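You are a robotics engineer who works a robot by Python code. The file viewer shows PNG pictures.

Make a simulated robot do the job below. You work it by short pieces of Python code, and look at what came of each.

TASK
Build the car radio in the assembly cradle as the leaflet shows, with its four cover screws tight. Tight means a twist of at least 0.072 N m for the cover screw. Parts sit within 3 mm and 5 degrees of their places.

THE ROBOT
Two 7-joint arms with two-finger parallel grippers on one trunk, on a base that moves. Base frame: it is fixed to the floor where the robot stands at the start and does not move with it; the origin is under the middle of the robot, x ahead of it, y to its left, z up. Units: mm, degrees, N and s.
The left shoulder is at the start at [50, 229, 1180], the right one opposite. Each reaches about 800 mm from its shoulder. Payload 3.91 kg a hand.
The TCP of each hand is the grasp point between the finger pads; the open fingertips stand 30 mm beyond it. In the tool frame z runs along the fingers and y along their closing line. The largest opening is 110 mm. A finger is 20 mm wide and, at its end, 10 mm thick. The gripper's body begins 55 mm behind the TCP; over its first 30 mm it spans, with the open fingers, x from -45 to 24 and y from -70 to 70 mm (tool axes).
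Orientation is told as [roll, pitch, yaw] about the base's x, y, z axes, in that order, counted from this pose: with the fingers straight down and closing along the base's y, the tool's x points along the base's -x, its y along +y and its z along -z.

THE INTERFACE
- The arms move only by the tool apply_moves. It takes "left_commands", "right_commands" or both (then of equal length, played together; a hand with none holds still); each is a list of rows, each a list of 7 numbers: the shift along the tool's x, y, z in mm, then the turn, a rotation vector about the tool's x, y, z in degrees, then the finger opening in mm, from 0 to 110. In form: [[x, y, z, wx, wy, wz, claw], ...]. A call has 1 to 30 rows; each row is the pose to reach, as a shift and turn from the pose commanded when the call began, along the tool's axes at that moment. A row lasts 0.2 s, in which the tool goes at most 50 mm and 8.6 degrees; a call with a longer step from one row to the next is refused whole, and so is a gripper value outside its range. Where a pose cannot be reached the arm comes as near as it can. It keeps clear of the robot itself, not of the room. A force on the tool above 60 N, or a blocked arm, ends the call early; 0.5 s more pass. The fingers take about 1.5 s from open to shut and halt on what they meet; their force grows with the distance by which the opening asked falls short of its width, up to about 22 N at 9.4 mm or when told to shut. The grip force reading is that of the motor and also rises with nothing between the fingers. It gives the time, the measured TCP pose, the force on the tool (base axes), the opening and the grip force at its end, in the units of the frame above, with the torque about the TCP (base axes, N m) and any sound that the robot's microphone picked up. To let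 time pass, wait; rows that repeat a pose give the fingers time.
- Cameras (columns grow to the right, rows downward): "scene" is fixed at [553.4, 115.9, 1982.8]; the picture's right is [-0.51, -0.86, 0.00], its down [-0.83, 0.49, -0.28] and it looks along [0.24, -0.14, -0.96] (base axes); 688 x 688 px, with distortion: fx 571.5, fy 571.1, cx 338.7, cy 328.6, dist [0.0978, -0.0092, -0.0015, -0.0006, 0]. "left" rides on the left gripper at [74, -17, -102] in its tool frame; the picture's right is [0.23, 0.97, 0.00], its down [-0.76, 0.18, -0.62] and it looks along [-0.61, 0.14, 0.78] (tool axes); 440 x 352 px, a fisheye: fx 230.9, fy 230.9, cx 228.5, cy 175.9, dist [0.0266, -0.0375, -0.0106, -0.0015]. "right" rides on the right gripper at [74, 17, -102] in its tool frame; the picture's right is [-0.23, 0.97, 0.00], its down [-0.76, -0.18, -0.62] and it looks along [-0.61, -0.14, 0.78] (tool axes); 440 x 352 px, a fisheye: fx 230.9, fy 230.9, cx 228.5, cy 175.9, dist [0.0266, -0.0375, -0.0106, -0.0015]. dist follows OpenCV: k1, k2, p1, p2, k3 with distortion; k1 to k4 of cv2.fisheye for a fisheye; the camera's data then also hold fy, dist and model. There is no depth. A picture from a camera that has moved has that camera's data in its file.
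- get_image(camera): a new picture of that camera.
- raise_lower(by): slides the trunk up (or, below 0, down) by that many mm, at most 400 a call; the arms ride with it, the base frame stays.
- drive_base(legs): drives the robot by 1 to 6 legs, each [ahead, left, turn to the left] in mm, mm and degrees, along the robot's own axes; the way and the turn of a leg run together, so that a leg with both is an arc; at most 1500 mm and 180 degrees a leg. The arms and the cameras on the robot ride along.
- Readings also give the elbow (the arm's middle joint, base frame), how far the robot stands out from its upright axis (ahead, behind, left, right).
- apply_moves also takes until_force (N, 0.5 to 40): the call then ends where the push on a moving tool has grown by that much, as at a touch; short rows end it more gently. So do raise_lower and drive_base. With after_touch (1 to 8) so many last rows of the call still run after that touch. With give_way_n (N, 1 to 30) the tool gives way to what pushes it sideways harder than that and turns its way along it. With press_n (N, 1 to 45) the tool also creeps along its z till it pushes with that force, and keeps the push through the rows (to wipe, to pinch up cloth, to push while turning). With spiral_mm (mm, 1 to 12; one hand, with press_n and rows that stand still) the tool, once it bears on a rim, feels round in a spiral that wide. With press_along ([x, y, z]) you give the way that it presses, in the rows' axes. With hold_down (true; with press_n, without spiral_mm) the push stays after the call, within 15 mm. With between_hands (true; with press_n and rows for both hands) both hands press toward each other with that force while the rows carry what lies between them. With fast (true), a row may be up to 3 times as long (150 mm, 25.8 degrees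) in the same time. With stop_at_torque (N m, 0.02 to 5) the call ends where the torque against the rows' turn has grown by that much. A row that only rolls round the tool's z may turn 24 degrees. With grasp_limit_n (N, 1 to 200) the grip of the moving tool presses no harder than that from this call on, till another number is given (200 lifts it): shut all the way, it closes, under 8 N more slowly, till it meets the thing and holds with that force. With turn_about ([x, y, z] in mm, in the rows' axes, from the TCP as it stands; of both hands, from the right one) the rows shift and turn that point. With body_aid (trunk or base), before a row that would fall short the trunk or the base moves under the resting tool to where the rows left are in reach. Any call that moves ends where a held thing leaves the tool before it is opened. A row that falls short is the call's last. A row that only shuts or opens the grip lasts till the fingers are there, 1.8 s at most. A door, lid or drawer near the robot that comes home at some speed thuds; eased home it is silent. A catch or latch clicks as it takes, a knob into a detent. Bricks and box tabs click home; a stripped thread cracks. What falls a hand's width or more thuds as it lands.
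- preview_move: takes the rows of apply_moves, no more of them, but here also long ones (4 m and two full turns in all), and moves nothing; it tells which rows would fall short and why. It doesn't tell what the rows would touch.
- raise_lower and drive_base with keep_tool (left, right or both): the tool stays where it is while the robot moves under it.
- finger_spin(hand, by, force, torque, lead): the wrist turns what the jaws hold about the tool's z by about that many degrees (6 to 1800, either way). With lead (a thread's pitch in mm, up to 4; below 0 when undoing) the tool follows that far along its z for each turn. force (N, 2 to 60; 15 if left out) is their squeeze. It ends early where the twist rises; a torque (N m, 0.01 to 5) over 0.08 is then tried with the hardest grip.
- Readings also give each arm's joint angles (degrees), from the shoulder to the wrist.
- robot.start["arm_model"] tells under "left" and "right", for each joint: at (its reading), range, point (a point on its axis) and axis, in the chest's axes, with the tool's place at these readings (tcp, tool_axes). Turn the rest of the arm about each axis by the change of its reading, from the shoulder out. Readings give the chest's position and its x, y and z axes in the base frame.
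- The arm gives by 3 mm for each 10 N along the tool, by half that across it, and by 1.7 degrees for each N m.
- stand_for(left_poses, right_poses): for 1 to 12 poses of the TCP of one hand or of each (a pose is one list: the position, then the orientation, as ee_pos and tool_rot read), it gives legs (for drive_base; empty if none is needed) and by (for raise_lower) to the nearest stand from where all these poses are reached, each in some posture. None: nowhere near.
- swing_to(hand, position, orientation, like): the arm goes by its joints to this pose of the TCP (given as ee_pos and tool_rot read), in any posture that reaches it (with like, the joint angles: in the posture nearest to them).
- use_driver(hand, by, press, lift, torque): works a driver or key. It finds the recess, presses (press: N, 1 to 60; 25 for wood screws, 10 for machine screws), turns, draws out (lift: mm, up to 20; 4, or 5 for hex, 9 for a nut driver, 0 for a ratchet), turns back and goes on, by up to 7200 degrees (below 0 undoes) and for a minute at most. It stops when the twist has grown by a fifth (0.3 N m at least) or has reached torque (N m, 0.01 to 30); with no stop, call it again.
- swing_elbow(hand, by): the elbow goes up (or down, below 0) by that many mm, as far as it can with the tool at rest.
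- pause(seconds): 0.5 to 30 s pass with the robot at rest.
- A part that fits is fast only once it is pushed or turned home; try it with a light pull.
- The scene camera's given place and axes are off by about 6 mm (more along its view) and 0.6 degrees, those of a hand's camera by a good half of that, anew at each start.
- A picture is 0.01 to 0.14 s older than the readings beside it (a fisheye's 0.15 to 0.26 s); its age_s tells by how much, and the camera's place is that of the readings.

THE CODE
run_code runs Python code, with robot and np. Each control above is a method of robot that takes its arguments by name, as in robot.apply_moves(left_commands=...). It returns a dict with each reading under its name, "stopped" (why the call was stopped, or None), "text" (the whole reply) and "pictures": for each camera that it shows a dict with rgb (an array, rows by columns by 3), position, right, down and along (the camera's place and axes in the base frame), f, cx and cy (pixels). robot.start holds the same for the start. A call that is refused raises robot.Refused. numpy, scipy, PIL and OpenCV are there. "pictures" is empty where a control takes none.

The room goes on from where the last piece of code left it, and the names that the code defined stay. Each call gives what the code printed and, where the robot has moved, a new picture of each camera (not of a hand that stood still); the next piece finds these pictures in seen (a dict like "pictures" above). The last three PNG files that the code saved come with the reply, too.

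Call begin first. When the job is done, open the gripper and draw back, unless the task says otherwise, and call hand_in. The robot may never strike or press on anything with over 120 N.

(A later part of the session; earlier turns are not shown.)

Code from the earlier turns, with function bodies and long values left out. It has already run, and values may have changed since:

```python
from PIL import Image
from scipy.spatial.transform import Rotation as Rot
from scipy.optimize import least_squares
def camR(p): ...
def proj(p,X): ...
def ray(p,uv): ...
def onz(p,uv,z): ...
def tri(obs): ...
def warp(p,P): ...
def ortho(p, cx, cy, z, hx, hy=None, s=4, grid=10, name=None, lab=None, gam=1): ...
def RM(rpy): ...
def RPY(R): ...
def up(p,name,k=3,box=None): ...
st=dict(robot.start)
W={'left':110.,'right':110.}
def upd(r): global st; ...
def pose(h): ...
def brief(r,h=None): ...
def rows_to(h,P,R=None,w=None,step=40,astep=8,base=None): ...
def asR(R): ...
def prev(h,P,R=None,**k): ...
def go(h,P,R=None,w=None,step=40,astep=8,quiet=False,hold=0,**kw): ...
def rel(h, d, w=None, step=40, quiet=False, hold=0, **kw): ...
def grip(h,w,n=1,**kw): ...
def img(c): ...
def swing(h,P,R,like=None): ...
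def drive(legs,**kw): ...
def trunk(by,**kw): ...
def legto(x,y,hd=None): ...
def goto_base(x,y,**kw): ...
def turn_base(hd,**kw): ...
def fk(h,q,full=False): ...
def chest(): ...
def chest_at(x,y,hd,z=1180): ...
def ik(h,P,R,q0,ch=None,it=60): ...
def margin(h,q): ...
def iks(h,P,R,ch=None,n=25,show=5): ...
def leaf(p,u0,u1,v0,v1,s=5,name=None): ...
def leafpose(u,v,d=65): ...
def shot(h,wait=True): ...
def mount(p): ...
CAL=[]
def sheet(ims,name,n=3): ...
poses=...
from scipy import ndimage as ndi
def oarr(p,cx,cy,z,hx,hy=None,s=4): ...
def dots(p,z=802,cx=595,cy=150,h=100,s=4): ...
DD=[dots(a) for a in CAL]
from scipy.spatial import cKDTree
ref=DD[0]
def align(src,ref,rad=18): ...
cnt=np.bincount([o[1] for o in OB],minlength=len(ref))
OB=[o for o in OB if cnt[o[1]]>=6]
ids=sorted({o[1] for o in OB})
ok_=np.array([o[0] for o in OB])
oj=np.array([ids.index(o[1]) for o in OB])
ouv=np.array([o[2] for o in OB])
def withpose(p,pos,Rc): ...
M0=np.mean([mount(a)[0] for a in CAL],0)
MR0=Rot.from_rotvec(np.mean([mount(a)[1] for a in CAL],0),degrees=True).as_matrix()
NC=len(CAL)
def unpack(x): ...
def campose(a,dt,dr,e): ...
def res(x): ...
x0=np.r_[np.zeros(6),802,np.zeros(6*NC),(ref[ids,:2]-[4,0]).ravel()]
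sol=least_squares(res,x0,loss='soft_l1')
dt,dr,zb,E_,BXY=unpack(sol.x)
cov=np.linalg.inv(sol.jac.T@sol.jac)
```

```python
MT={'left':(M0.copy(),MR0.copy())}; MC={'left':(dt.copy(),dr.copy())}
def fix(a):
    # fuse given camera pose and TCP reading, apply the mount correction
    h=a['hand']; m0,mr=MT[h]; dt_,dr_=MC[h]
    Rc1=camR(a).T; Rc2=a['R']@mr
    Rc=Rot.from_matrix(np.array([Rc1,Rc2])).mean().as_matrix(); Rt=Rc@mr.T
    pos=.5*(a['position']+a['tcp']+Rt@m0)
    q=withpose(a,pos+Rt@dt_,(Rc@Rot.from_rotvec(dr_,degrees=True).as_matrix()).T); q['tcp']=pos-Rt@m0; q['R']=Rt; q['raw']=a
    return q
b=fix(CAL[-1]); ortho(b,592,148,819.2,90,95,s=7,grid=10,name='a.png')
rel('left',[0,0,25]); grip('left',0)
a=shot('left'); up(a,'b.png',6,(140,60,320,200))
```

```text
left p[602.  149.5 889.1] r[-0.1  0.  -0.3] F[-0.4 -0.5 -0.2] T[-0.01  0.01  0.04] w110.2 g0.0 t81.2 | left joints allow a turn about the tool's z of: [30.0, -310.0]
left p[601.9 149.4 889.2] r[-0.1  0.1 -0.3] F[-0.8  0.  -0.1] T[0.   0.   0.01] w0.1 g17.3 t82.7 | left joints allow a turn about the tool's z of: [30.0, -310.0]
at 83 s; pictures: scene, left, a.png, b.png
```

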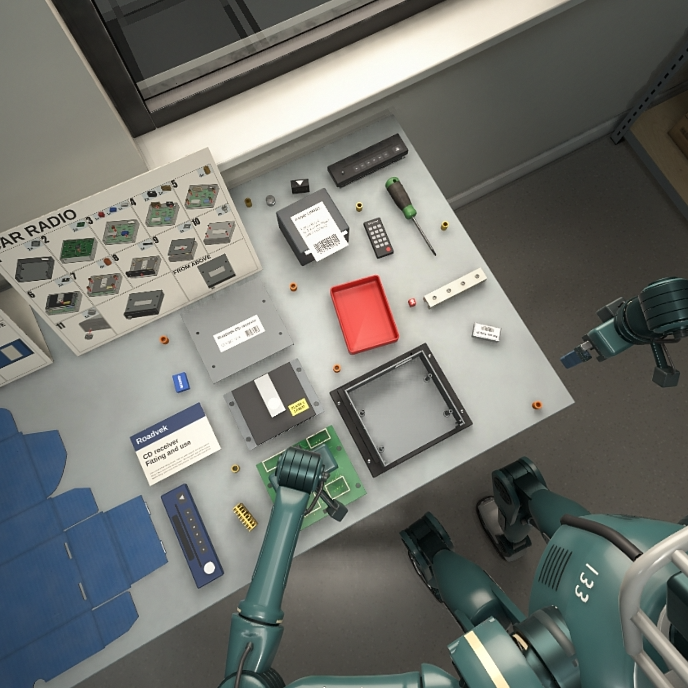

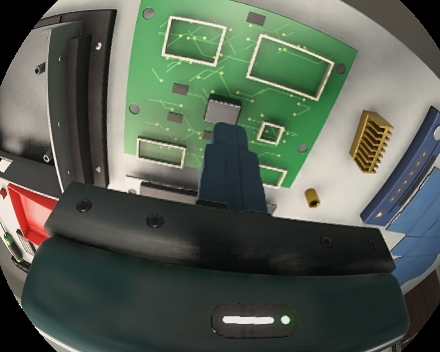

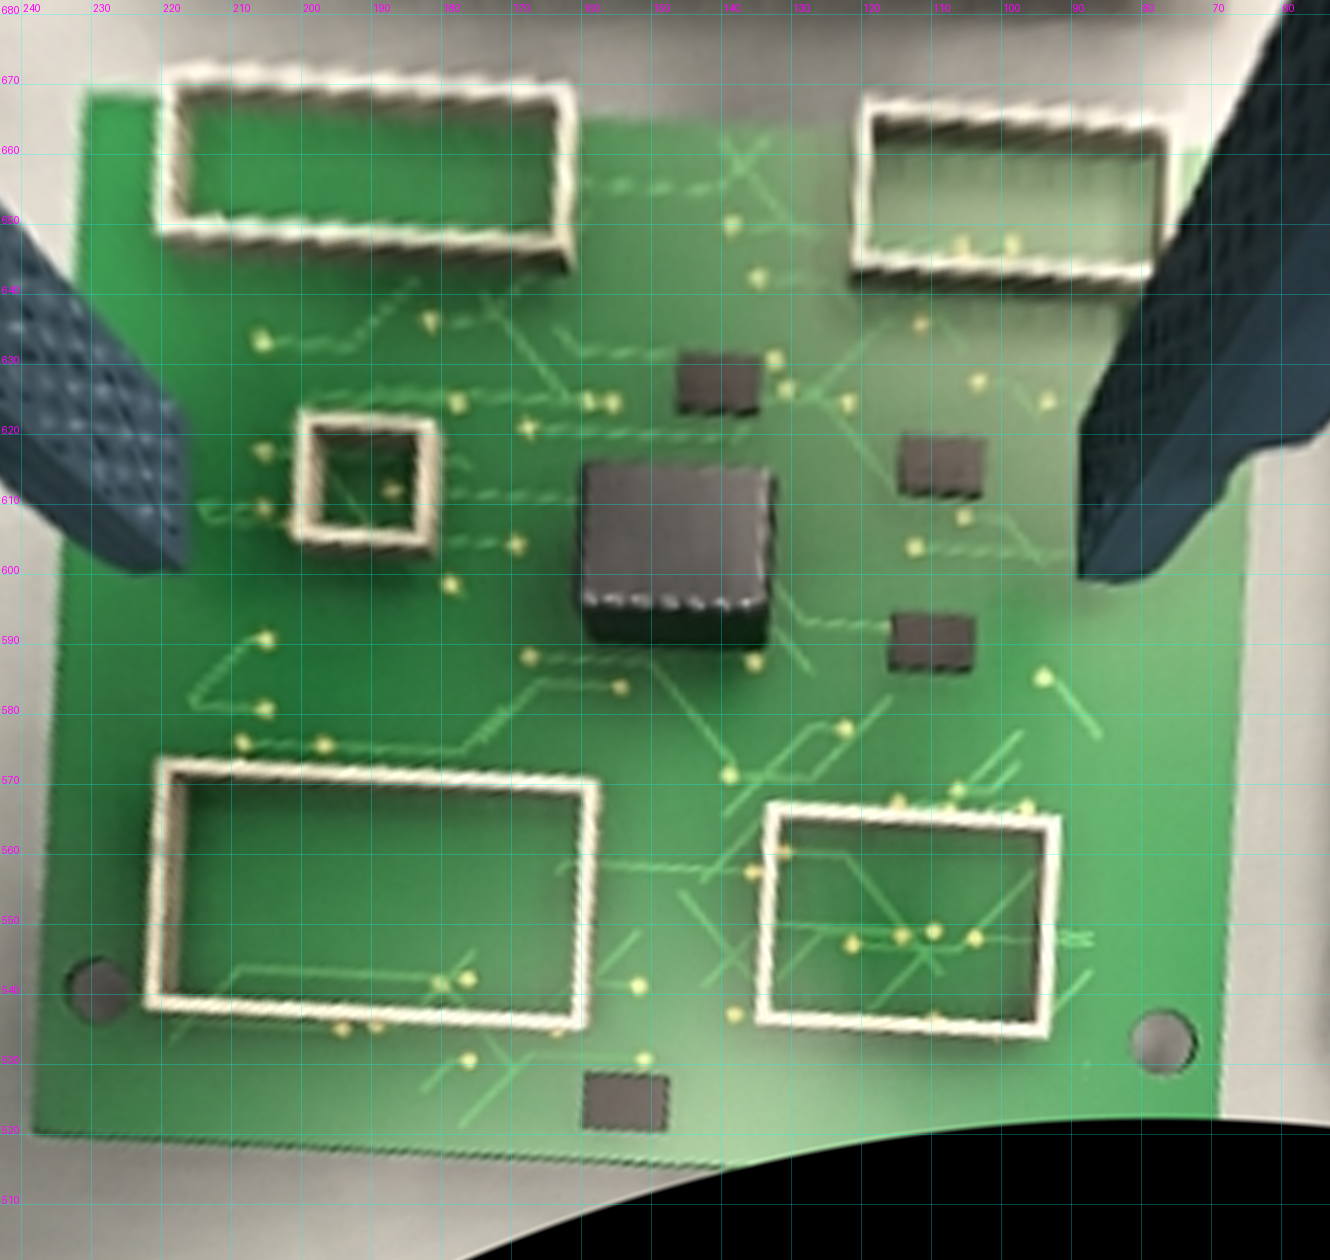

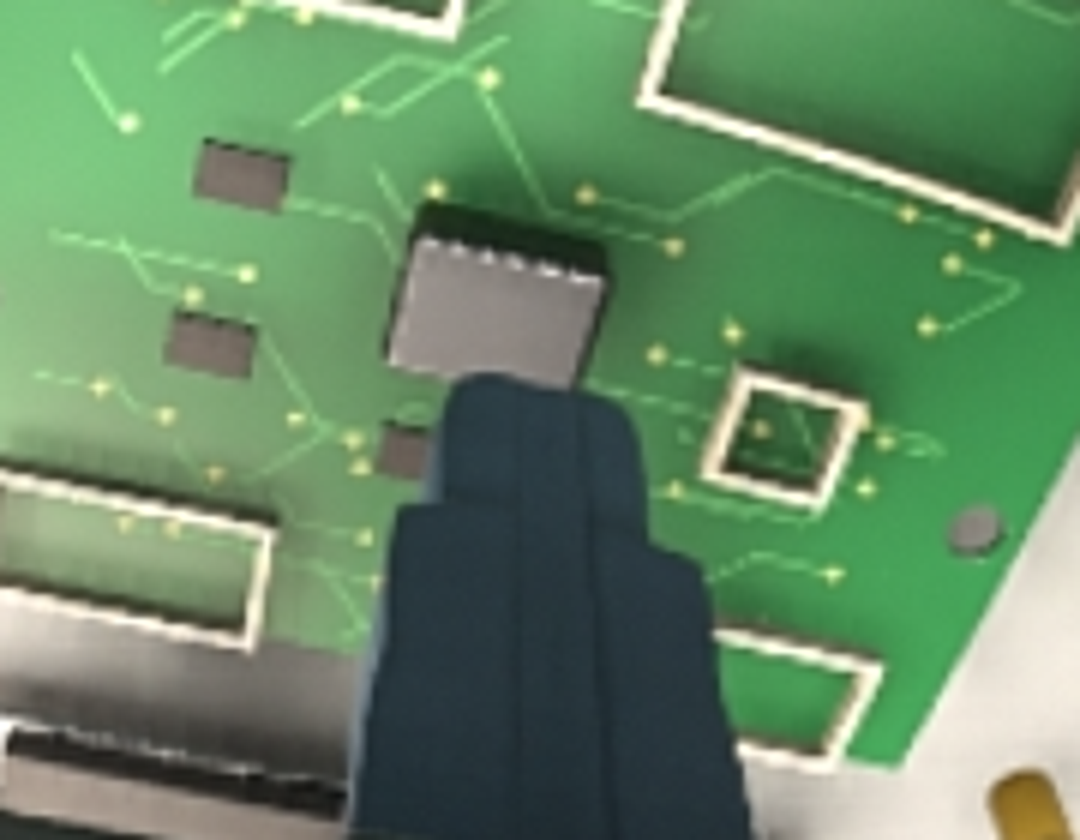

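```python
def touch(h,dz=-30,f=2,d=None,step=2):
    r=rel(h,[0,0,dz] if d is None else d,step=max(step,np.linalg.norm([0,0,dz] if d is None else d)/29.5),until_force=f); return r
go('left',[554,190,865],[0,0,-2.5])
touch('left',-25); upd(robot.pause(seconds=.6)); brief(None,'left')
rel('left',[0,0,30]); go('left',[600,146.5,875],[0,0,-2.5])
touch('left',-25); upd(robot.pause(seconds=.6)); brief(None,'left')
rel('left',[0,0,25])
```

```text
left p[552.5 190.9 864.9] r[-0.1  0.  -2.7] F[ 0.6 -0.3 -1. ] T[0.   0.   0.02] w0.1 g17.4 t84.1 | left joints allow a turn about the tool's z of: [30.0, -310.0]
left p[553.1 191.6 849.3] r[ 0.   0.  -2.6] F[-0.8  0.1 -0.1] T[ 0.01 -0.04  0.01] w0.1 g17.5 t86.9 STOP:stopped in row 11 (left hand): the force on the tool changed by as much as was asked; the commanded pose now lies on the row's line, as far along as the tool got | left joints allow a turn about the tool's z of: [30.0, -310.0] / stopped in row 11 (left hand): the force on the tool changed by as much as was asked; the commanded pose now lies on the row's line, as far along as the tool got
left p[553.2 191.7 849.3] r[ 0.   0.  -2.6] F[ 0.2 -0.9  0.4] T[0.01 0.05 0.01] w0.1 g17.5 t87.5
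left p[552.6 190.6 877.8] r[ 0.   0.  -2.6] F[-0.7  0.3  0.3] T[0.01 0.05 0.02] w0.1 g16.9 t88.4 | left joints allow a turn about the tool's z of: [30.0, -310.0]
left p[599.3 145.3 873.5] r[ 0.   0.1 -2.6] F[ 0.4 -0.2  0.3] T[-0.03  0.01 -0.01] w0.1 g17.5 t89.4 | left joints allow a turn about the tool's z of: [30.0, -310.0]
left p[600.4 145.7 862.3] r[ 0.   0.  -2.6] F[-0.4 -0.3  0.4] T[0.04 0.04 0.01] w0.1 g17.4 t91.6 STOP:stopped in row 9 (left hand): the force on the tool changed by as much as was asked; the commanded pose now lies on the row's line, as far along as the tool got | left joints allow a turn about the tool's z of: [30.0, -310.0] / stopped in row 9 (left hand): the force on the tool changed by as much as was asked; the commanded pose now lies on the row's line, as far along as the tool got
left p[600.4 145.8 862.3] r[ 0.   0.  -2.6] F[-0.9  0.  -0.6] T[0.   0.   0.03] w0.1 g17.2 t92.2
left p[599.3 148.6 886.7] r[ 0.  -0.1 -2.6] F[ 0.3  0.  -0.1] T[-0.01  0.01  0.  ] w0.1 g17.5 t92.9 | left joints allow a turn about the tool's z of: [30.0, -310.0]
at 93 s; pictures: scene
```

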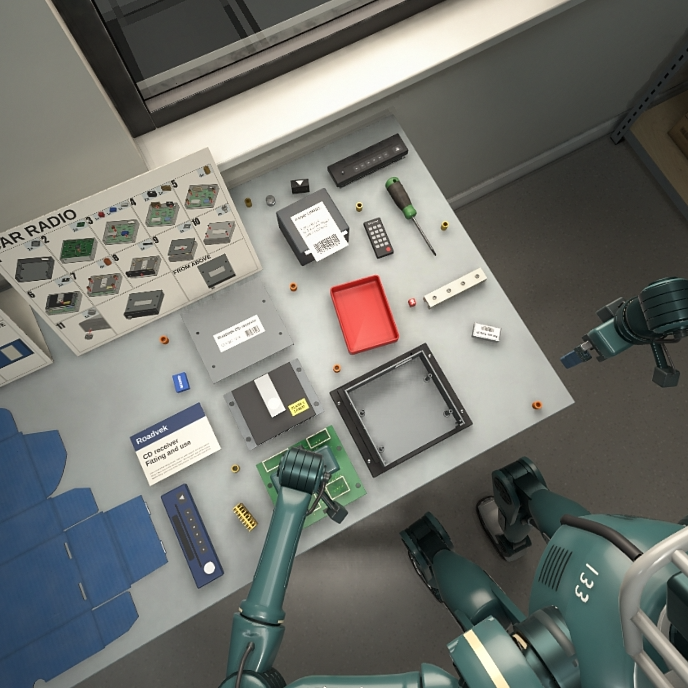

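```python
CMD={h:list(pose(h)) for h in('left','right')}
def fuse(h,P=None,R=None,g=0.25):
    p,r=pose(h)
    if P is None or np.linalg.norm(P-p)>4 or Rot.from_matrix(R.T@r).magnitude()>np.radians(1.5): CMD[h]=[p,r]; return
    CMD[h]=[P+g*(p-P),R@Rot.from_rotvec(g*Rot.from_matrix(R.T@r).as_rotvec()).as_matrix()]
def resync(*hs):
    for h in hs or ('left','right'): CMD[h]=list(pose(h))
def brief(r,h=None):
    s=''
    for hh in ([h] if h else ['left','right']):
        s+=f"{hh[0].upper()} p{np.array(st[hh+'_ee_pos'])} r{np.array(st[hh+'_tool_rot'])} F{np.array(st[hh+'_ft_force'])} T{np.array(st[hh+'_wrist_torque'])} w{st[hh+'_width']} g{st[hh+'_gripper_force']} "
    s+=f"t{st['clock']}"
    if r is not None:
        known=('clock','left_','right_','trunk travel','robot x','stands out','chest','left joints allow','right joints allow')
        ex=[l for l in r['text'].split('\n') if l.strip() and not l.startswith(known)]
        if r.get('stopped') and not any(r['stopped'][:25] in e for e in ex): s+=' STOP:'+str(r['stopped'])
        if ex: s+=' | '+' / '.join(ex).replace("; the commanded pose now lies on the row's line, as far along as the tool got",'')
    print(s)
def run(h,rows,quiet=False,g=0.25,**kw):
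    p0,R0_=CMD[h]
    r=upd(robot.apply_moves(**{h+'_commands':[list(map(float,x)) for x in rows]},**kw))
    last=np.array(rows[-1],float)
    special=any(k in kw for k in('press_n','give_way_n','body_aid','turn_about'))
    if r['stopped'] or special:
        if 'until_force' in kw and not special and np.linalg.norm(last[3:6])<1e-6 and np.linalg.norm(last[:3])>0 and 'after_touch' not in kw:
            u=R0_@last[:3]/np.linalg.norm(last[:3]); fuse(h,p0+u*((pose(h)[0]-p0)@u),R0_,g)
        else: resync(h)
    else: fuse(h,p0+R0_@last[:3],R0_@Rot.from_rotvec(last[3:6],degrees=True).as_matrix(),g)
    if not quiet or r['stopped']: brief(r,h)
    return r
def prev(h,P,R=None):
    rows=rows_to(h,P,asR(R),base=CMD[h])
    if len(rows)>30: rows=rows_to(h,P,asR(R),step=200,astep=30,base=CMD[h])
    return robot.preview_move(**{h+'_commands':rows})['text']
class Stop(Exception): pass
def go(h,P=None,R=None,w=None,step=40,astep=8,quiet=False,hold=0,check=True,**kw):
    R=asR(R)
    if R is None: R=CMD[h][1]
    if P is None: P=CMD[h][0]
    if w is not None: W[h]=w
    if check and (np.linalg.norm(np.array(P)-CMD[h][0])>15 or Rot.from_matrix(CMD[h][1].T@R).magnitude()>.1):
        t=prev(h,P,R)
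        if 'every row' not in t: raise Stop(t)
    while True:
        rows=rows_to(h,P,R,w,step,astep,base=CMD[h]); more=len(rows)>30
        rows=rows[:30]
        if not more: rows=(rows+[rows[-1]]*hold)[:30]
        r=run(h,rows,quiet=quiet or more,**kw)
        if not more or r['stopped']: break
    if r['stopped'] and 'until_force' not in kw: raise Stop(r['stopped'])
    return r
def rel(h,d,w=None,step=40,quiet=False,hold=0,**kw):
    if w is not None: W[h]=w
    d=CMD[h][1].T@np.array(d,float); n=int(max(1,np.ceil(np.linalg.norm(d)/step)))
    rows=[list(d*(i+1)/n)+[0,0,0,W[h]] for i in range(n)]
    r=run(h,rows+[rows[-1]]*hold,quiet,**kw)
    if r['stopped'] and 'until_force' not in kw: raise Stop(r['stopped'])
    return r
def grip(h,w,n=1,quiet=False,**kw):
    W[h]=w; return run(h,[[0,0,0,0,0,0,w]]*n,quiet,g=0,**kw)
def wait(s=.6,h='left'):
    r=upd(robot.pause(seconds=s)); brief(r,h); return np.array(st[h+'_ft_force'])
_drive,_trunk,_swing=drive,trunk,swing
def drive(legs,**kw):
    r=upd(robot.drive_base(legs=[list(map(float,l)) for l in legs],**kw)); resync()
    print('base',st['robot x, y, heading'],'L',st['left_ee_pos'],'R',st['right_ee_pos'],r['stopped'] or '')
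    if r['stopped']: raise Stop(r['stopped'])
    return r
def trunk(by,**kw): r=_trunk(by,**kw); resync(); return r
def swing(h,P,R,like=None): r=_swing(h,P,R,like); resync(h); return r
def look(h): return fix(shot(h))
go('left',[600,146,945],[0,0,0],w=110)
CH=[]
for P,r in [([620,-85,945],[0,0,0]),([600,-40,930],[0,0,45]),([610,-90,945],[0,0,90]),([610,-90,945],[0,0,180])]:
    go('left',P,r); CH.append(look('left'))
sheet([ortho(a,612,-85,868,110,s=3.5,grid=20) for a in CH],'a.png',2)
```

```text
L p[601.5 144.5 945.4] r[ 0.  -0.2  0.2] F[ 0.2 -0.5  0.7] T[-0.02  0.02 -0.05] w61.9 g0.1 t93.8
L p[622.4 -85.4 945.4] r[-0.1  0.1  0.2] F[ 0.2 -0.4  0. ] T[-0.05  0.06  0.02] w109.8 g0.1 t96.0
L p[601.1 -40.8 931.2] r[ 0.1  0.2 45.3] F[ 0.5  0.2 -0.3] T[-0.01  0.03  0.01] w109.8 g0.0 t98.1
L p[610.1 -91.8 945.8] r[ 0.3  0.  90.3] F[-0.1 -0.1 -0.2] T[-0.01 -0.02 -0.03] w109.8 g0.1 t100.1
L p[609.8 -91.6 945.4] r[   0.    -0.1 -179.8] F[ 0.2  1.1 -0.5] T[-0.02 -0.04  0.  ] w109.8 g0.1 t103.4
at 104 s; pictures: scene, left, a.png
```

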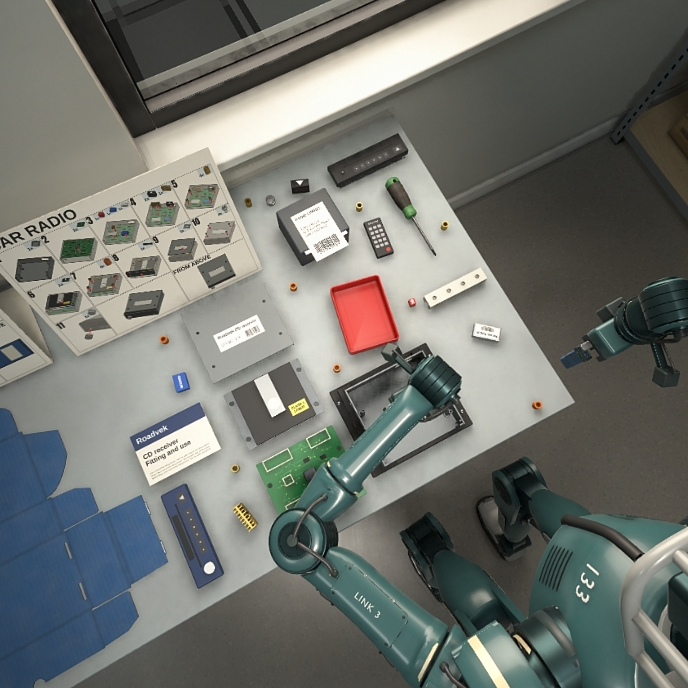

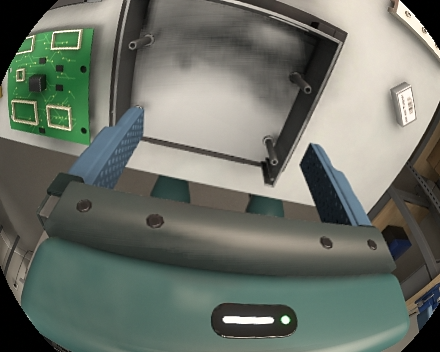

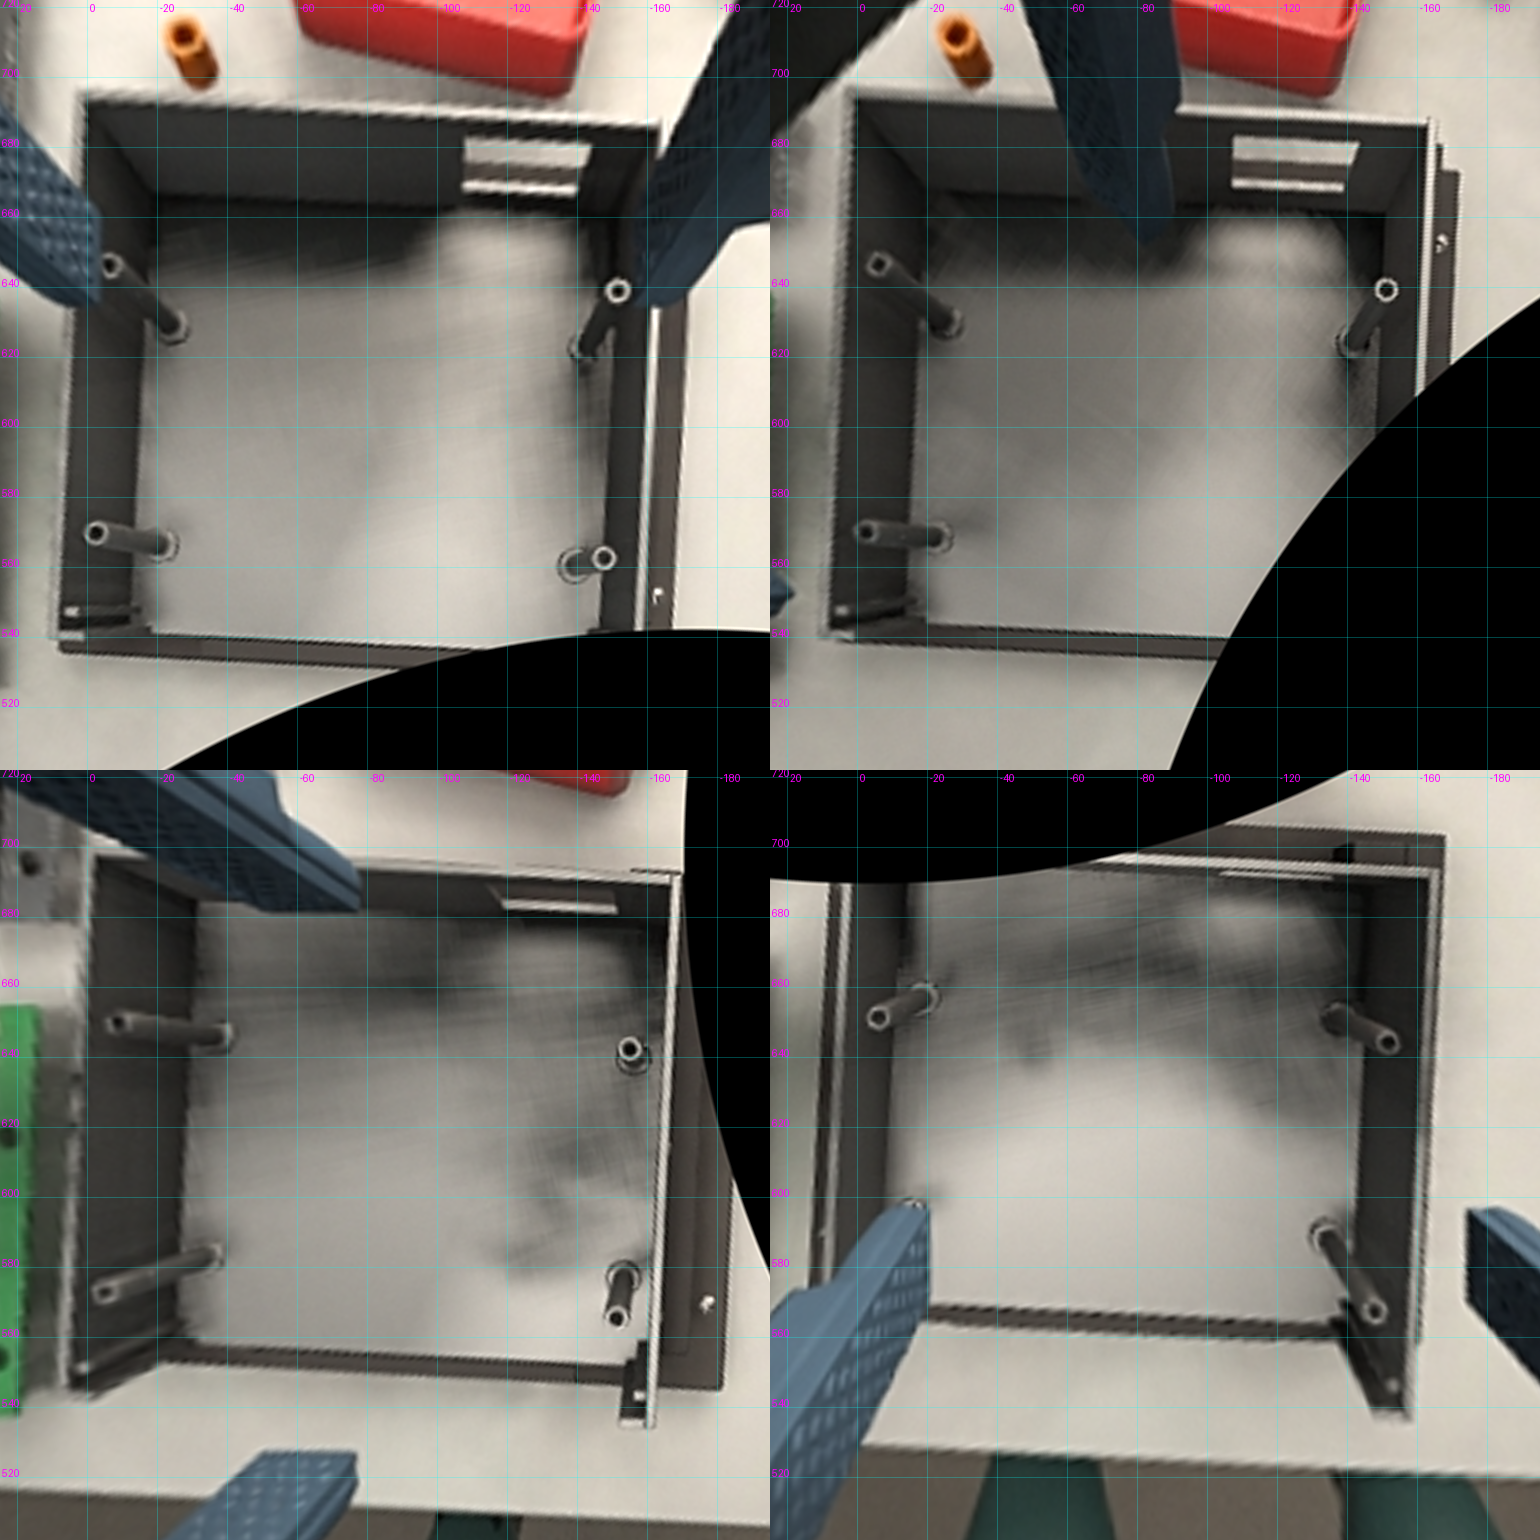

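```python
def ring(a,x,y,z,r,sign=1,sr=2.5,s=8,ch=None,absg=False):
    # centre of a circle of radius r on plane z; sign=+1: brighter outside
    h=r+sr+2; im=oarr(a,x,y,z,h,s=s).astype(float); g=im.mean(2) if ch is None else im@np.array(ch,float)
    g=ndi.gaussian_filter(g,1); gi,gj=np.gradient(g); n=g.shape[0]; c=(n-1)/2
    an=np.linspace(0,2*np.pi,48,endpoint=False); ci,cj=np.cos(an),np.sin(an)
    off=np.arange(-sr*s,sr*s+.1,.5); I,J=np.meshgrid(off+c,off+c,indexing='ij')
    PI=I[...,None]+r*s*ci; PJ=J[...,None]+r*s*cj
    v=ndi.map_coordinates(gi,[PI,PJ],order=1)*ci+ndi.map_coordinates(gj,[PI,PJ],order=1)*cj
    v=np.abs(v) if absg else sign*v
    sc=(np.sign(v)*np.sqrt(np.abs(v))).mean(-1); i,j=np.unravel_index(sc.argmax(),sc.shape)
    return np.array([x-off[i]/s,y-off[j]/s,z]),sc.max()
def otri(L):
    X,e=tri([(a,proj(a,P)) for a,P in L]); return X,np.array(e)
G={'BL':(649,-6.5),'BR':(641.5,-151.5),'FL':(572.5,-2.5),'FR':(565,-147.8)}
POST={}
for k,(x,y) in G.items():
    L=[]
    for i,a in enumerate(CH):
        if (i==1 and k=='FR') or (i==3 and k=='FL'): continue
        P,sc=ring(a,x,y,862,1.8,sr=3.5); L.append((a,P)); print(k,i,P,round(sc,2))
    POST[k],e=otri(L); print('  ->',POST[k],e.ravel())
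CB=[fix(a) for a in CAL]
GB={'BL':(617.5,225),'BR':(610.5,73.5),'FL':(540.5,229),'FR':(533,77)}
BH={}
for k,(x,y) in GB.items():
    L=[ring(a,x,y,819.3,4.4,sr=3,ch=[-1,1,0]) for a in CB]; X=np.array([p for p,s in L if s>1.]); BH[k]=np.median(X,0); print(k,BH[k],X.std(0),len(X))
sheet([ortho(CH[0],639,-151.5,862,12,s=25,grid=2),ortho(CB[-1],533,77,819.3,12,s=25,grid=2)],'a.png',2)
```

```text
BL 0 [649.25  -3.31 862.  ] 2.71
BL 1 [649.25  -3.   862.  ] 2.46
BL 2 [650.5   -3.88 862.  ] 2.21
BL 3 [650.25  -3.88 862.  ] 3.01
  -> [650.13  -2.71 860.59] [-0.2  0.1 -0.5 -0.3  0.5  0.1 -0.7 -0.2]
BR 0 [ 641.62 -153.25  862.  ] 4.04
BR 1 [ 641.69 -152.94  862.  ] 3.88
BR 2 [ 642.5  -154.75  862.  ] 3.85
BR 3 [ 642.94 -154.38  862.  ] 2.76
  -> [ 642.64 -154.27  860.07] [-0.5 -0.  -0.6 -0.6 -0.1  0.5 -0.9 -0.4]
FL 0 [570.25   0.88 862.  ] 3.43
FL 1 [570.06   0.94 862.  ] 2.41
FL 2 [570.81   0.06 862.  ] 2.31
  -> [570.27   1.92 860.09] [ 0.1 -0.2 -0.2 -0.1 -0.1  0.1]
FR 0 [ 563.19 -149.36  862.  ] 3.69
FR 2 [ 563.   -150.86  862.  ] 3.95
FR 3 [ 563.38 -150.55  862.  ] 2.7
  -> [ 563.03 -150.38  861.36] [-1.  -0.3 -0.4  0.4 -0.4 -0.1]
BL [619.84 223.94 819.3 ] [0.69 0.65 0.  ] 12
BR [612.5   72.44 819.3 ] [0.73 0.44 0.  ] 13
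FL [540.31 228.06 819.3 ] [0.65 0.54 0.  ] 11
FR [532.94  76.31 819.3 ] [0.53 0.56 0.  ] 13
at 104 s; pictures: a.png
```

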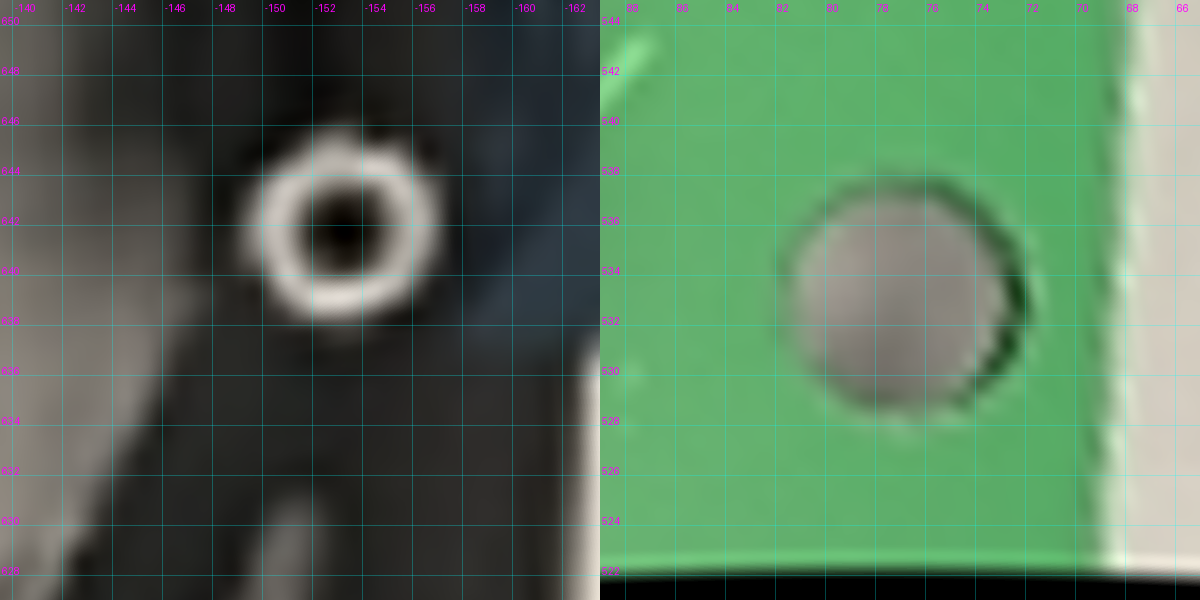

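```python
def Rz(a): return Rot.from_euler('z',a,degrees=True).as_matrix()
PAT={'BL':(40,76),'BR':(40,-76),'FL':(-40,76),'FR':(-40,-76)}
def fit2(D,pat=PAT):
    ks=list(D); A_=np.array([pat[k][:2] for k in ks],float); B_=np.array([D[k][:2] for k in ks])
    a0=A_-A_.mean(0); b0=B_-B_.mean(0); th=np.degrees(np.arctan2((a0[:,0]*b0[:,1]-a0[:,1]*b0[:,0]).sum(),(a0*b0).sum()))
    c=B_.mean(0)-Rz(th)[:2,:2]@A_.mean(0); return c,th,(A_@Rz(th)[:2,:2].T+c-B_)
CC,CY,e=fit2(POST);print(CC,CY,e.ravel()); BC,BY,e=fit2(BH);print(BC,BY,e.ravel())
ZT=817.6
def ch(u,v,z): return np.r_[CC+Rz(CY)[:2,:2]@[u,v],z]
def unch(P): return np.r_[Rz(-CY)[:2,:2]@(np.array(P)[:2]-CC),P[2]]
go('left',[610,-20,945],[0,0,90],quiet=True);go('left',[600,146.5,930],[0,0,BY],w=50,quiet=True)
go('left',[599.5,146.5,875],[0,0,BY]); a=look('left')
ortho(a,600,146.5,832,30,s=14,grid=5,name='a.png'); print(a['tcp'])
```

```text
[606.52 -76.36] -2.8356665312846867 [ 0.1   0.27  0.07  0.03  0.06 -0.4  -0.23  0.1 ]
[576.4  150.19] -2.8003874322034426 [ 0.22  0.2   0.14 -0.11 -0.15 -0.01 -0.2  -0.08]
L p[599.  147.1 876. ] r[ 0.  -0.2 -2.9] F[-0.2 -0.2  0. ] T[ 0.    0.01 -0.01] w50.7 g0.1 t110.3
[598.93 147.94 874.88]
at 111 s; pictures: scene, left, a.png
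```

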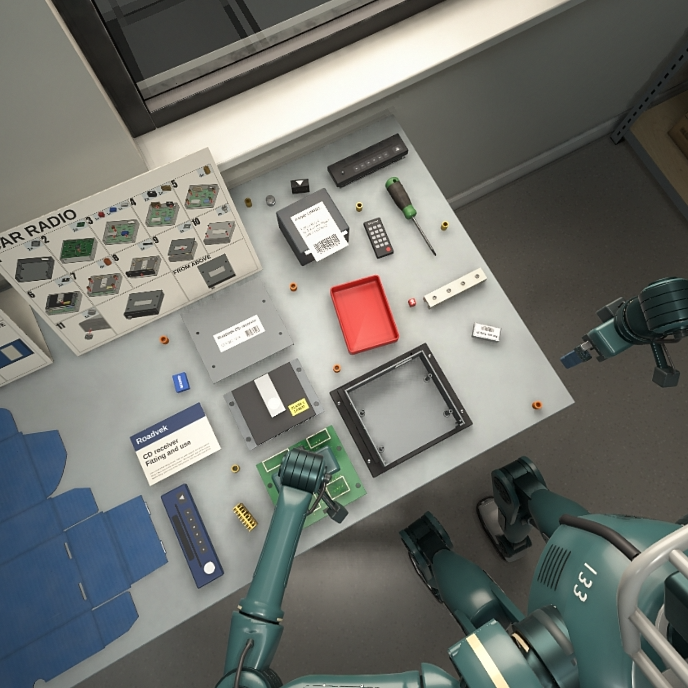

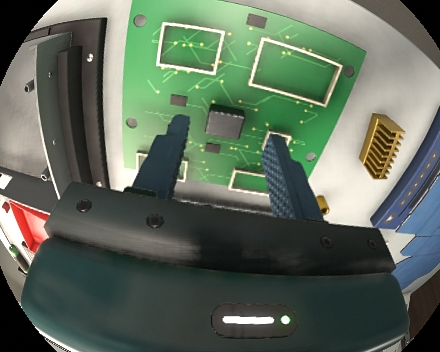

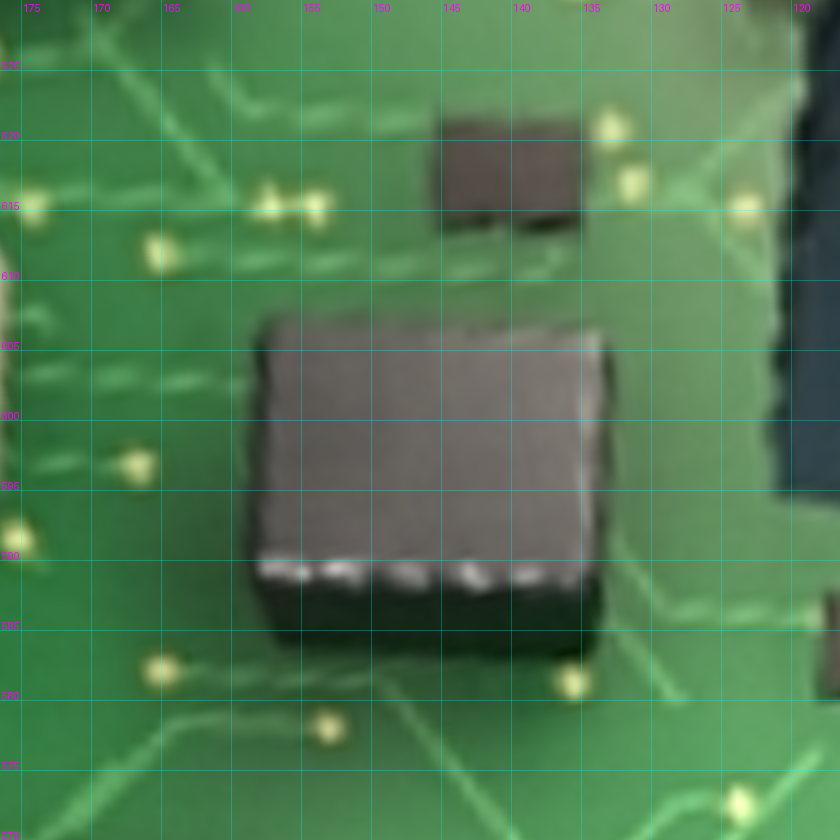

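```python
go('left',[597,146,865],[0,0,BY],w=38,hold=2)
r=go('left',[597,146,851.5],step=5,until_force=4)
grip('left',0); wait()
a0=look('left')
rel('left',[0,0,15],step=5); wait(); rel('left',[0,0,45],step=15); a=look('left'); print(a0['tcp'],a['tcp'])
up(a,'a.png',3,(0,0,440,220))
```

```text
L p[597.2 144.6 863.9] r[ 0.1 -0.1 -2.9] F[ 0.4 -0.4  0. ] T[ 0.04 -0.01  0.03] w38.3 g0.1 t111.4
L p[597.2 145.7 850.9] r[ 0.  -0.1 -2.9] F[-0.4  0.5  0.1] T[ 0.02  0.02 -0.01] w38.3 g0.1 t112.4
L p[597.1 145.7 850.9] r[ 0.  -0.1 -2.9] F[ 0.5 -0.9 -0.5] T[0.04 0.   0.02] w25.6 g21.7 t113.2
L p[597.1 145.7 850.9] r[ 0.  -0.1 -2.9] F[ 0.3 -0.6  0.2] T[-0.05  0.02  0.01] w25.6 g21.6 t113.8
L p[595.1 145.6 865.7] r[ 0.  -0.1 -2.9] F[ 0.4  0.6 -0.5] T[-0.01  0.01  0.01] w25.6 g21.7 t115.3
L p[595.2 145.6 865.5] r[ 0.  -0.1 -2.9] F[-0.8 -0.5 -1.2] T[0.01 0.   0.01] w25.6 g22.1 t115.9
L p[596.7 145.8 910.2] r[ 0.  -0.1 -2.9] F[-1.2  1.  -0.9] T[ 0.02 -0.01  0.01] w25.6 g21.6 t116.9
[596.98 145.82 851.4 ] [597.72 146.38 910.68]
at 117 s; pictures: scene, left, a.png
```

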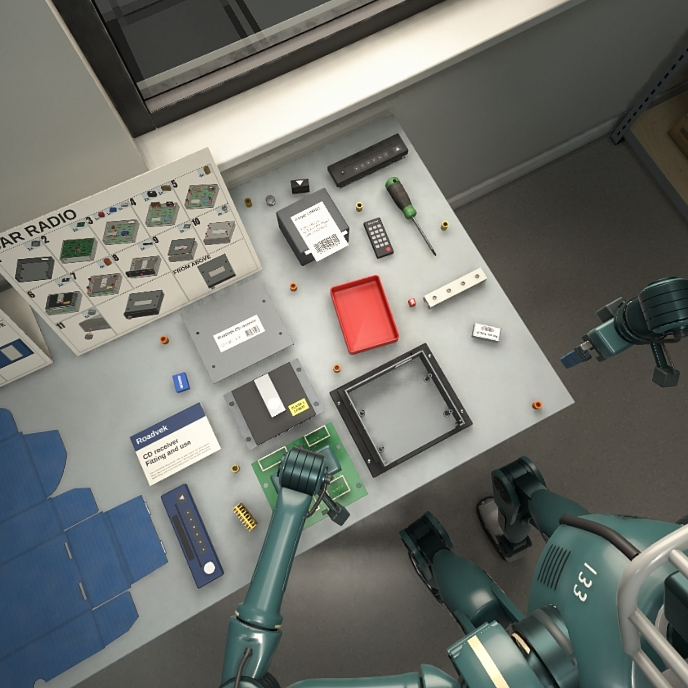

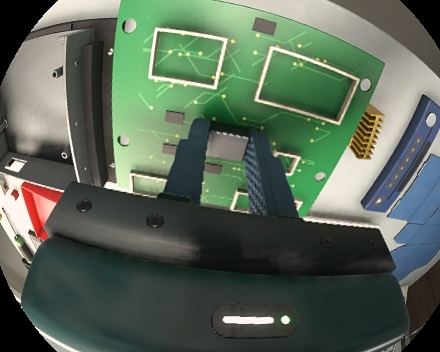

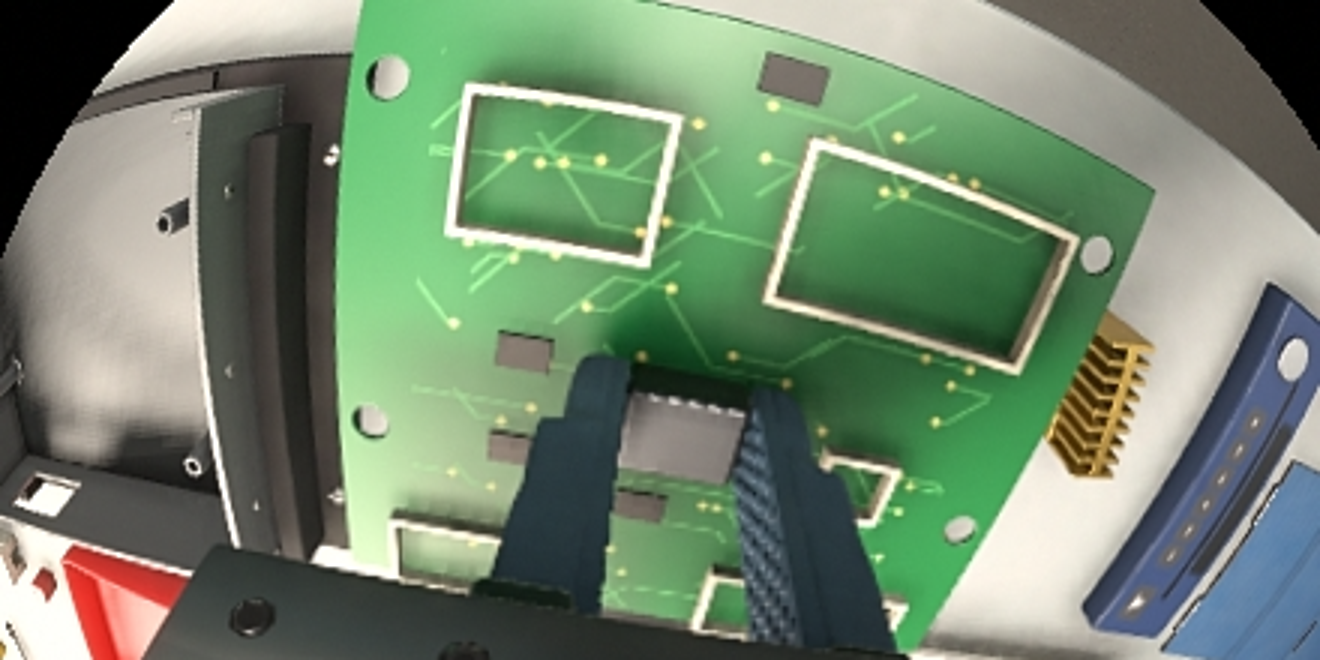

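```python
def pnp(a,Xm,uv,P0,R0_,prior=None):
    Xm=np.array(Xm,float)
    def f(x):
        r=(proj(a,(Rot.from_rotvec(x[3:],degrees=True).as_matrix()@R0_@Xm.T).T+P0+x[:3])-uv).ravel()/.25
        return r if prior is None else np.r_[r,x/prior]
    s=least_squares(f,np.zeros(6),loss='soft_l1'); return P0+s.x[:3],Rot.from_rotvec(s.x[3:],degrees=True).as_matrix()@R0_,s.fun[:2*len(Xm)]*.25
def eul(R): return Rot.from_matrix(R).as_euler('xyz',degrees=True)
dz=a['tcp']-a0['tcp']; uv=[]
for k in PAT:
    g=BH[k]+dz; P,sc=ring(a,*g,4.6,sr=3,ch=[-1,1,0]); uv.append(proj(a,P)); print(k,P,sc)
Pb,Rb,e=pnp(a,[list(PAT[k])+[0] for k in PAT],np.array(uv),np.r_[BC,819.3]+dz,Rz(BY)); print(Pb,eul(Rb),e)
HB=(a['R'].T@(Pb-a['tcp']),a['R'].T@Rb); print(HB[0])
def tool_for(H,P,R): Rt=R@H[1].T; return np.array(P)-Rt@H[0],Rt
Pt,Rt=tool_for(HB,ch(0,0,890),Rz(CY)); print(Pt,RPY(Rt))
rel('left',[0,0,15]); go('left',Pt,Rt,step=25); 
Pt,Rt=tool_for(HB,ch(0,0,867),Rz(CY)); go('left',Pt,Rt,step=6,until_force=3); a=look('left')
sheet([ortho(a,*ch(*PAT[k],0)[:2],860.5,12,s=25,grid=2) for k in PAT],'a.png',2)
```

```text
BL [620.77 225.06 878.58] 2.0984623592366414
BR [612.18  73.81 878.58] 1.544865831307219
FL [540.99 229.43 878.58] 1.4905747828579798
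FR [532.93  78.06 878.58] 2.4785661709284597
[576.93 151.43 878.05] [ 0.32  0.08 -3.04] [ 0.02  0.02  0.06  0.01 -0.04  0.02 -0.04 -0.05]
[21.07  4.01 32.6 ]
[627.29 -81.15 922.69] [-0.38 -0.17 -2.73]
L p[597.  146.2 925.3] r[ 0.  -0.1 -2.9] F[ 0.1 -1.1 -1.6] T[-0.02  0.    0.  ] w25.6 g21.9 t117.9
L p[626.8 -81.9 922. ] r[-0.5 -0.2 -2.8] F[ 0.2  0.9 -0.4] T[-0.05 -0.01  0.  ] w25.6 g22.1 t120.4
L p[628.5 -79.8 900.1] r[-0.6 -0.2 -2.8] F[ 1.3  0.8 -1.4] T[-0.01  0.03 -0.01] w25.6 g21.5 t121.6
at 122 s; pictures: scene, left, a.png
```

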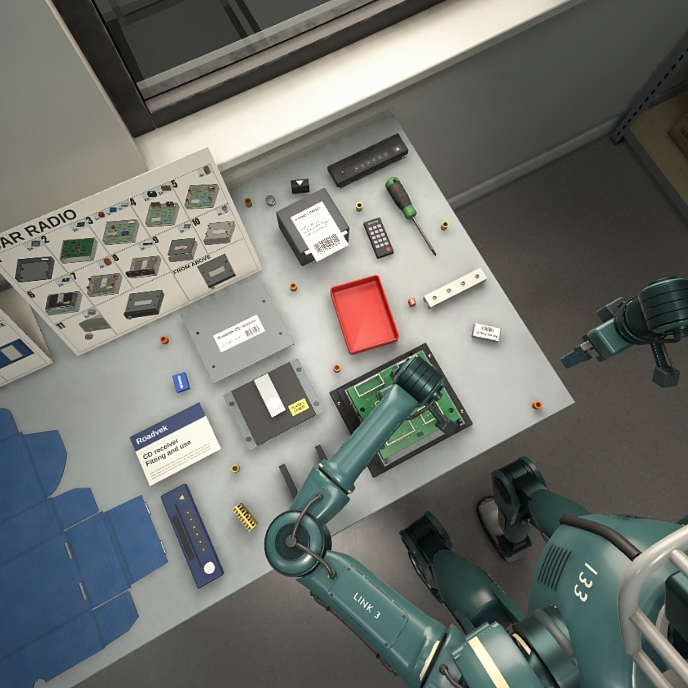

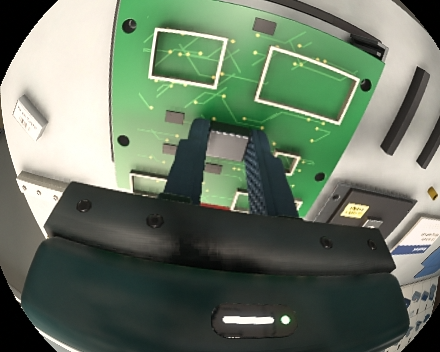

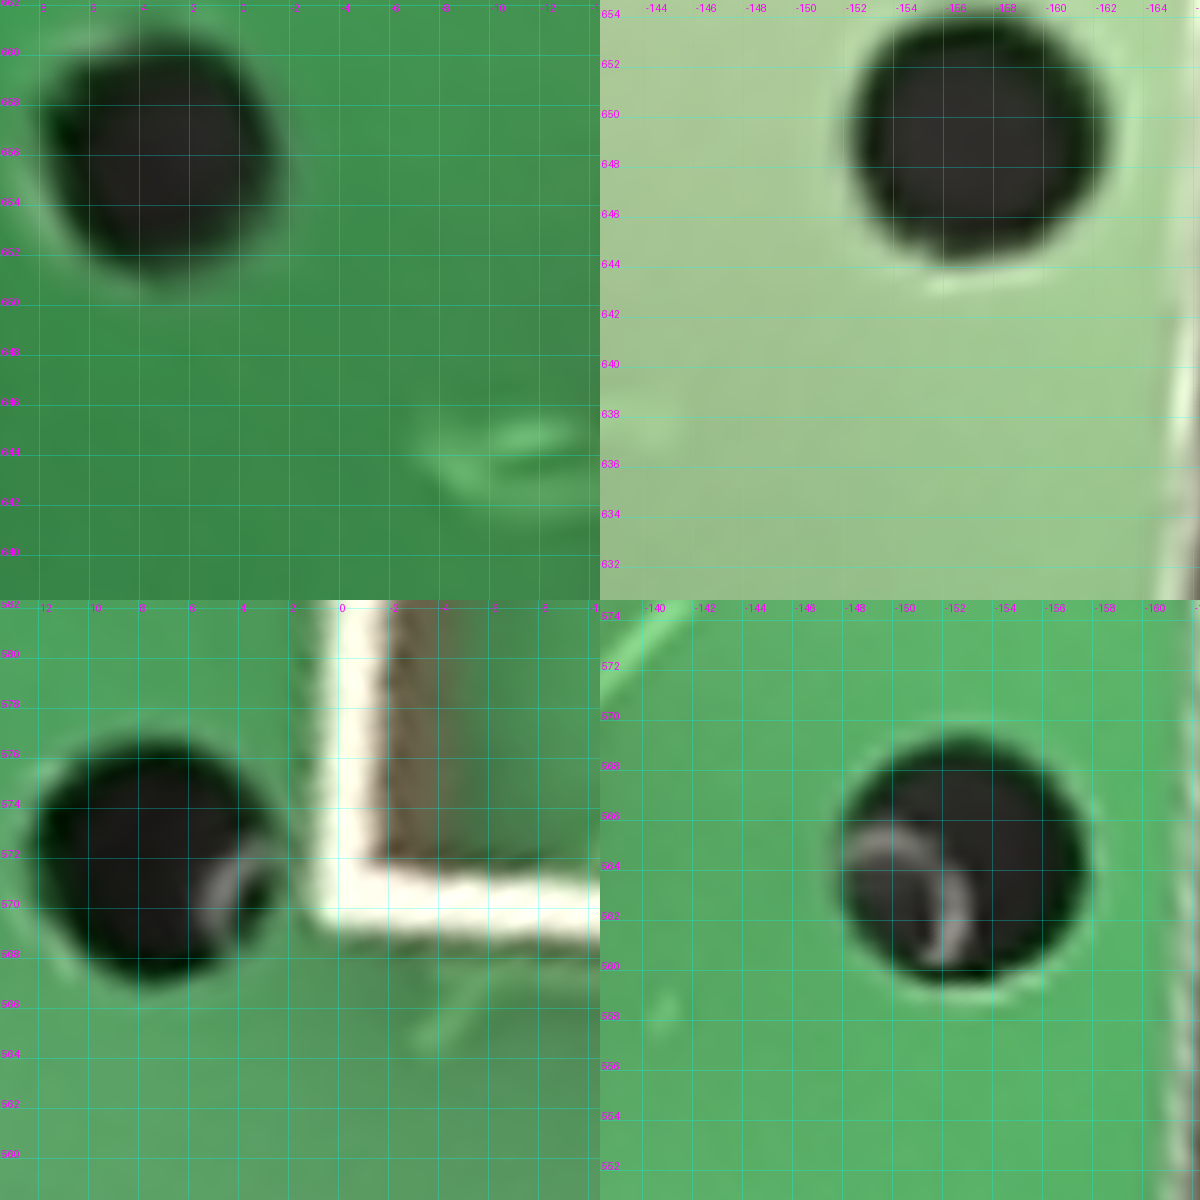

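```python
rel('left',[-1.0,0.2,-3.5],step=2,until_force=2); a=look('left')
zb_=(a['tcp']+a['R']@HB[0])[2];print(zb_)
sheet([ortho(a,*ch(*PAT[k],0)[:2],zb_-1,8,s=35,grid=2) for k in PAT],'a.png',2)
```

```text
L p[625.7 -80.2 897.9] r[-0.7 -0.2 -2.7] F[-0.5 -0.4 -1.2] T[-0.02  0.03 -0.01] w25.6 g21.6 t123.0
865.089663457008
at 124 s; pictures: scene, left, a.png
```

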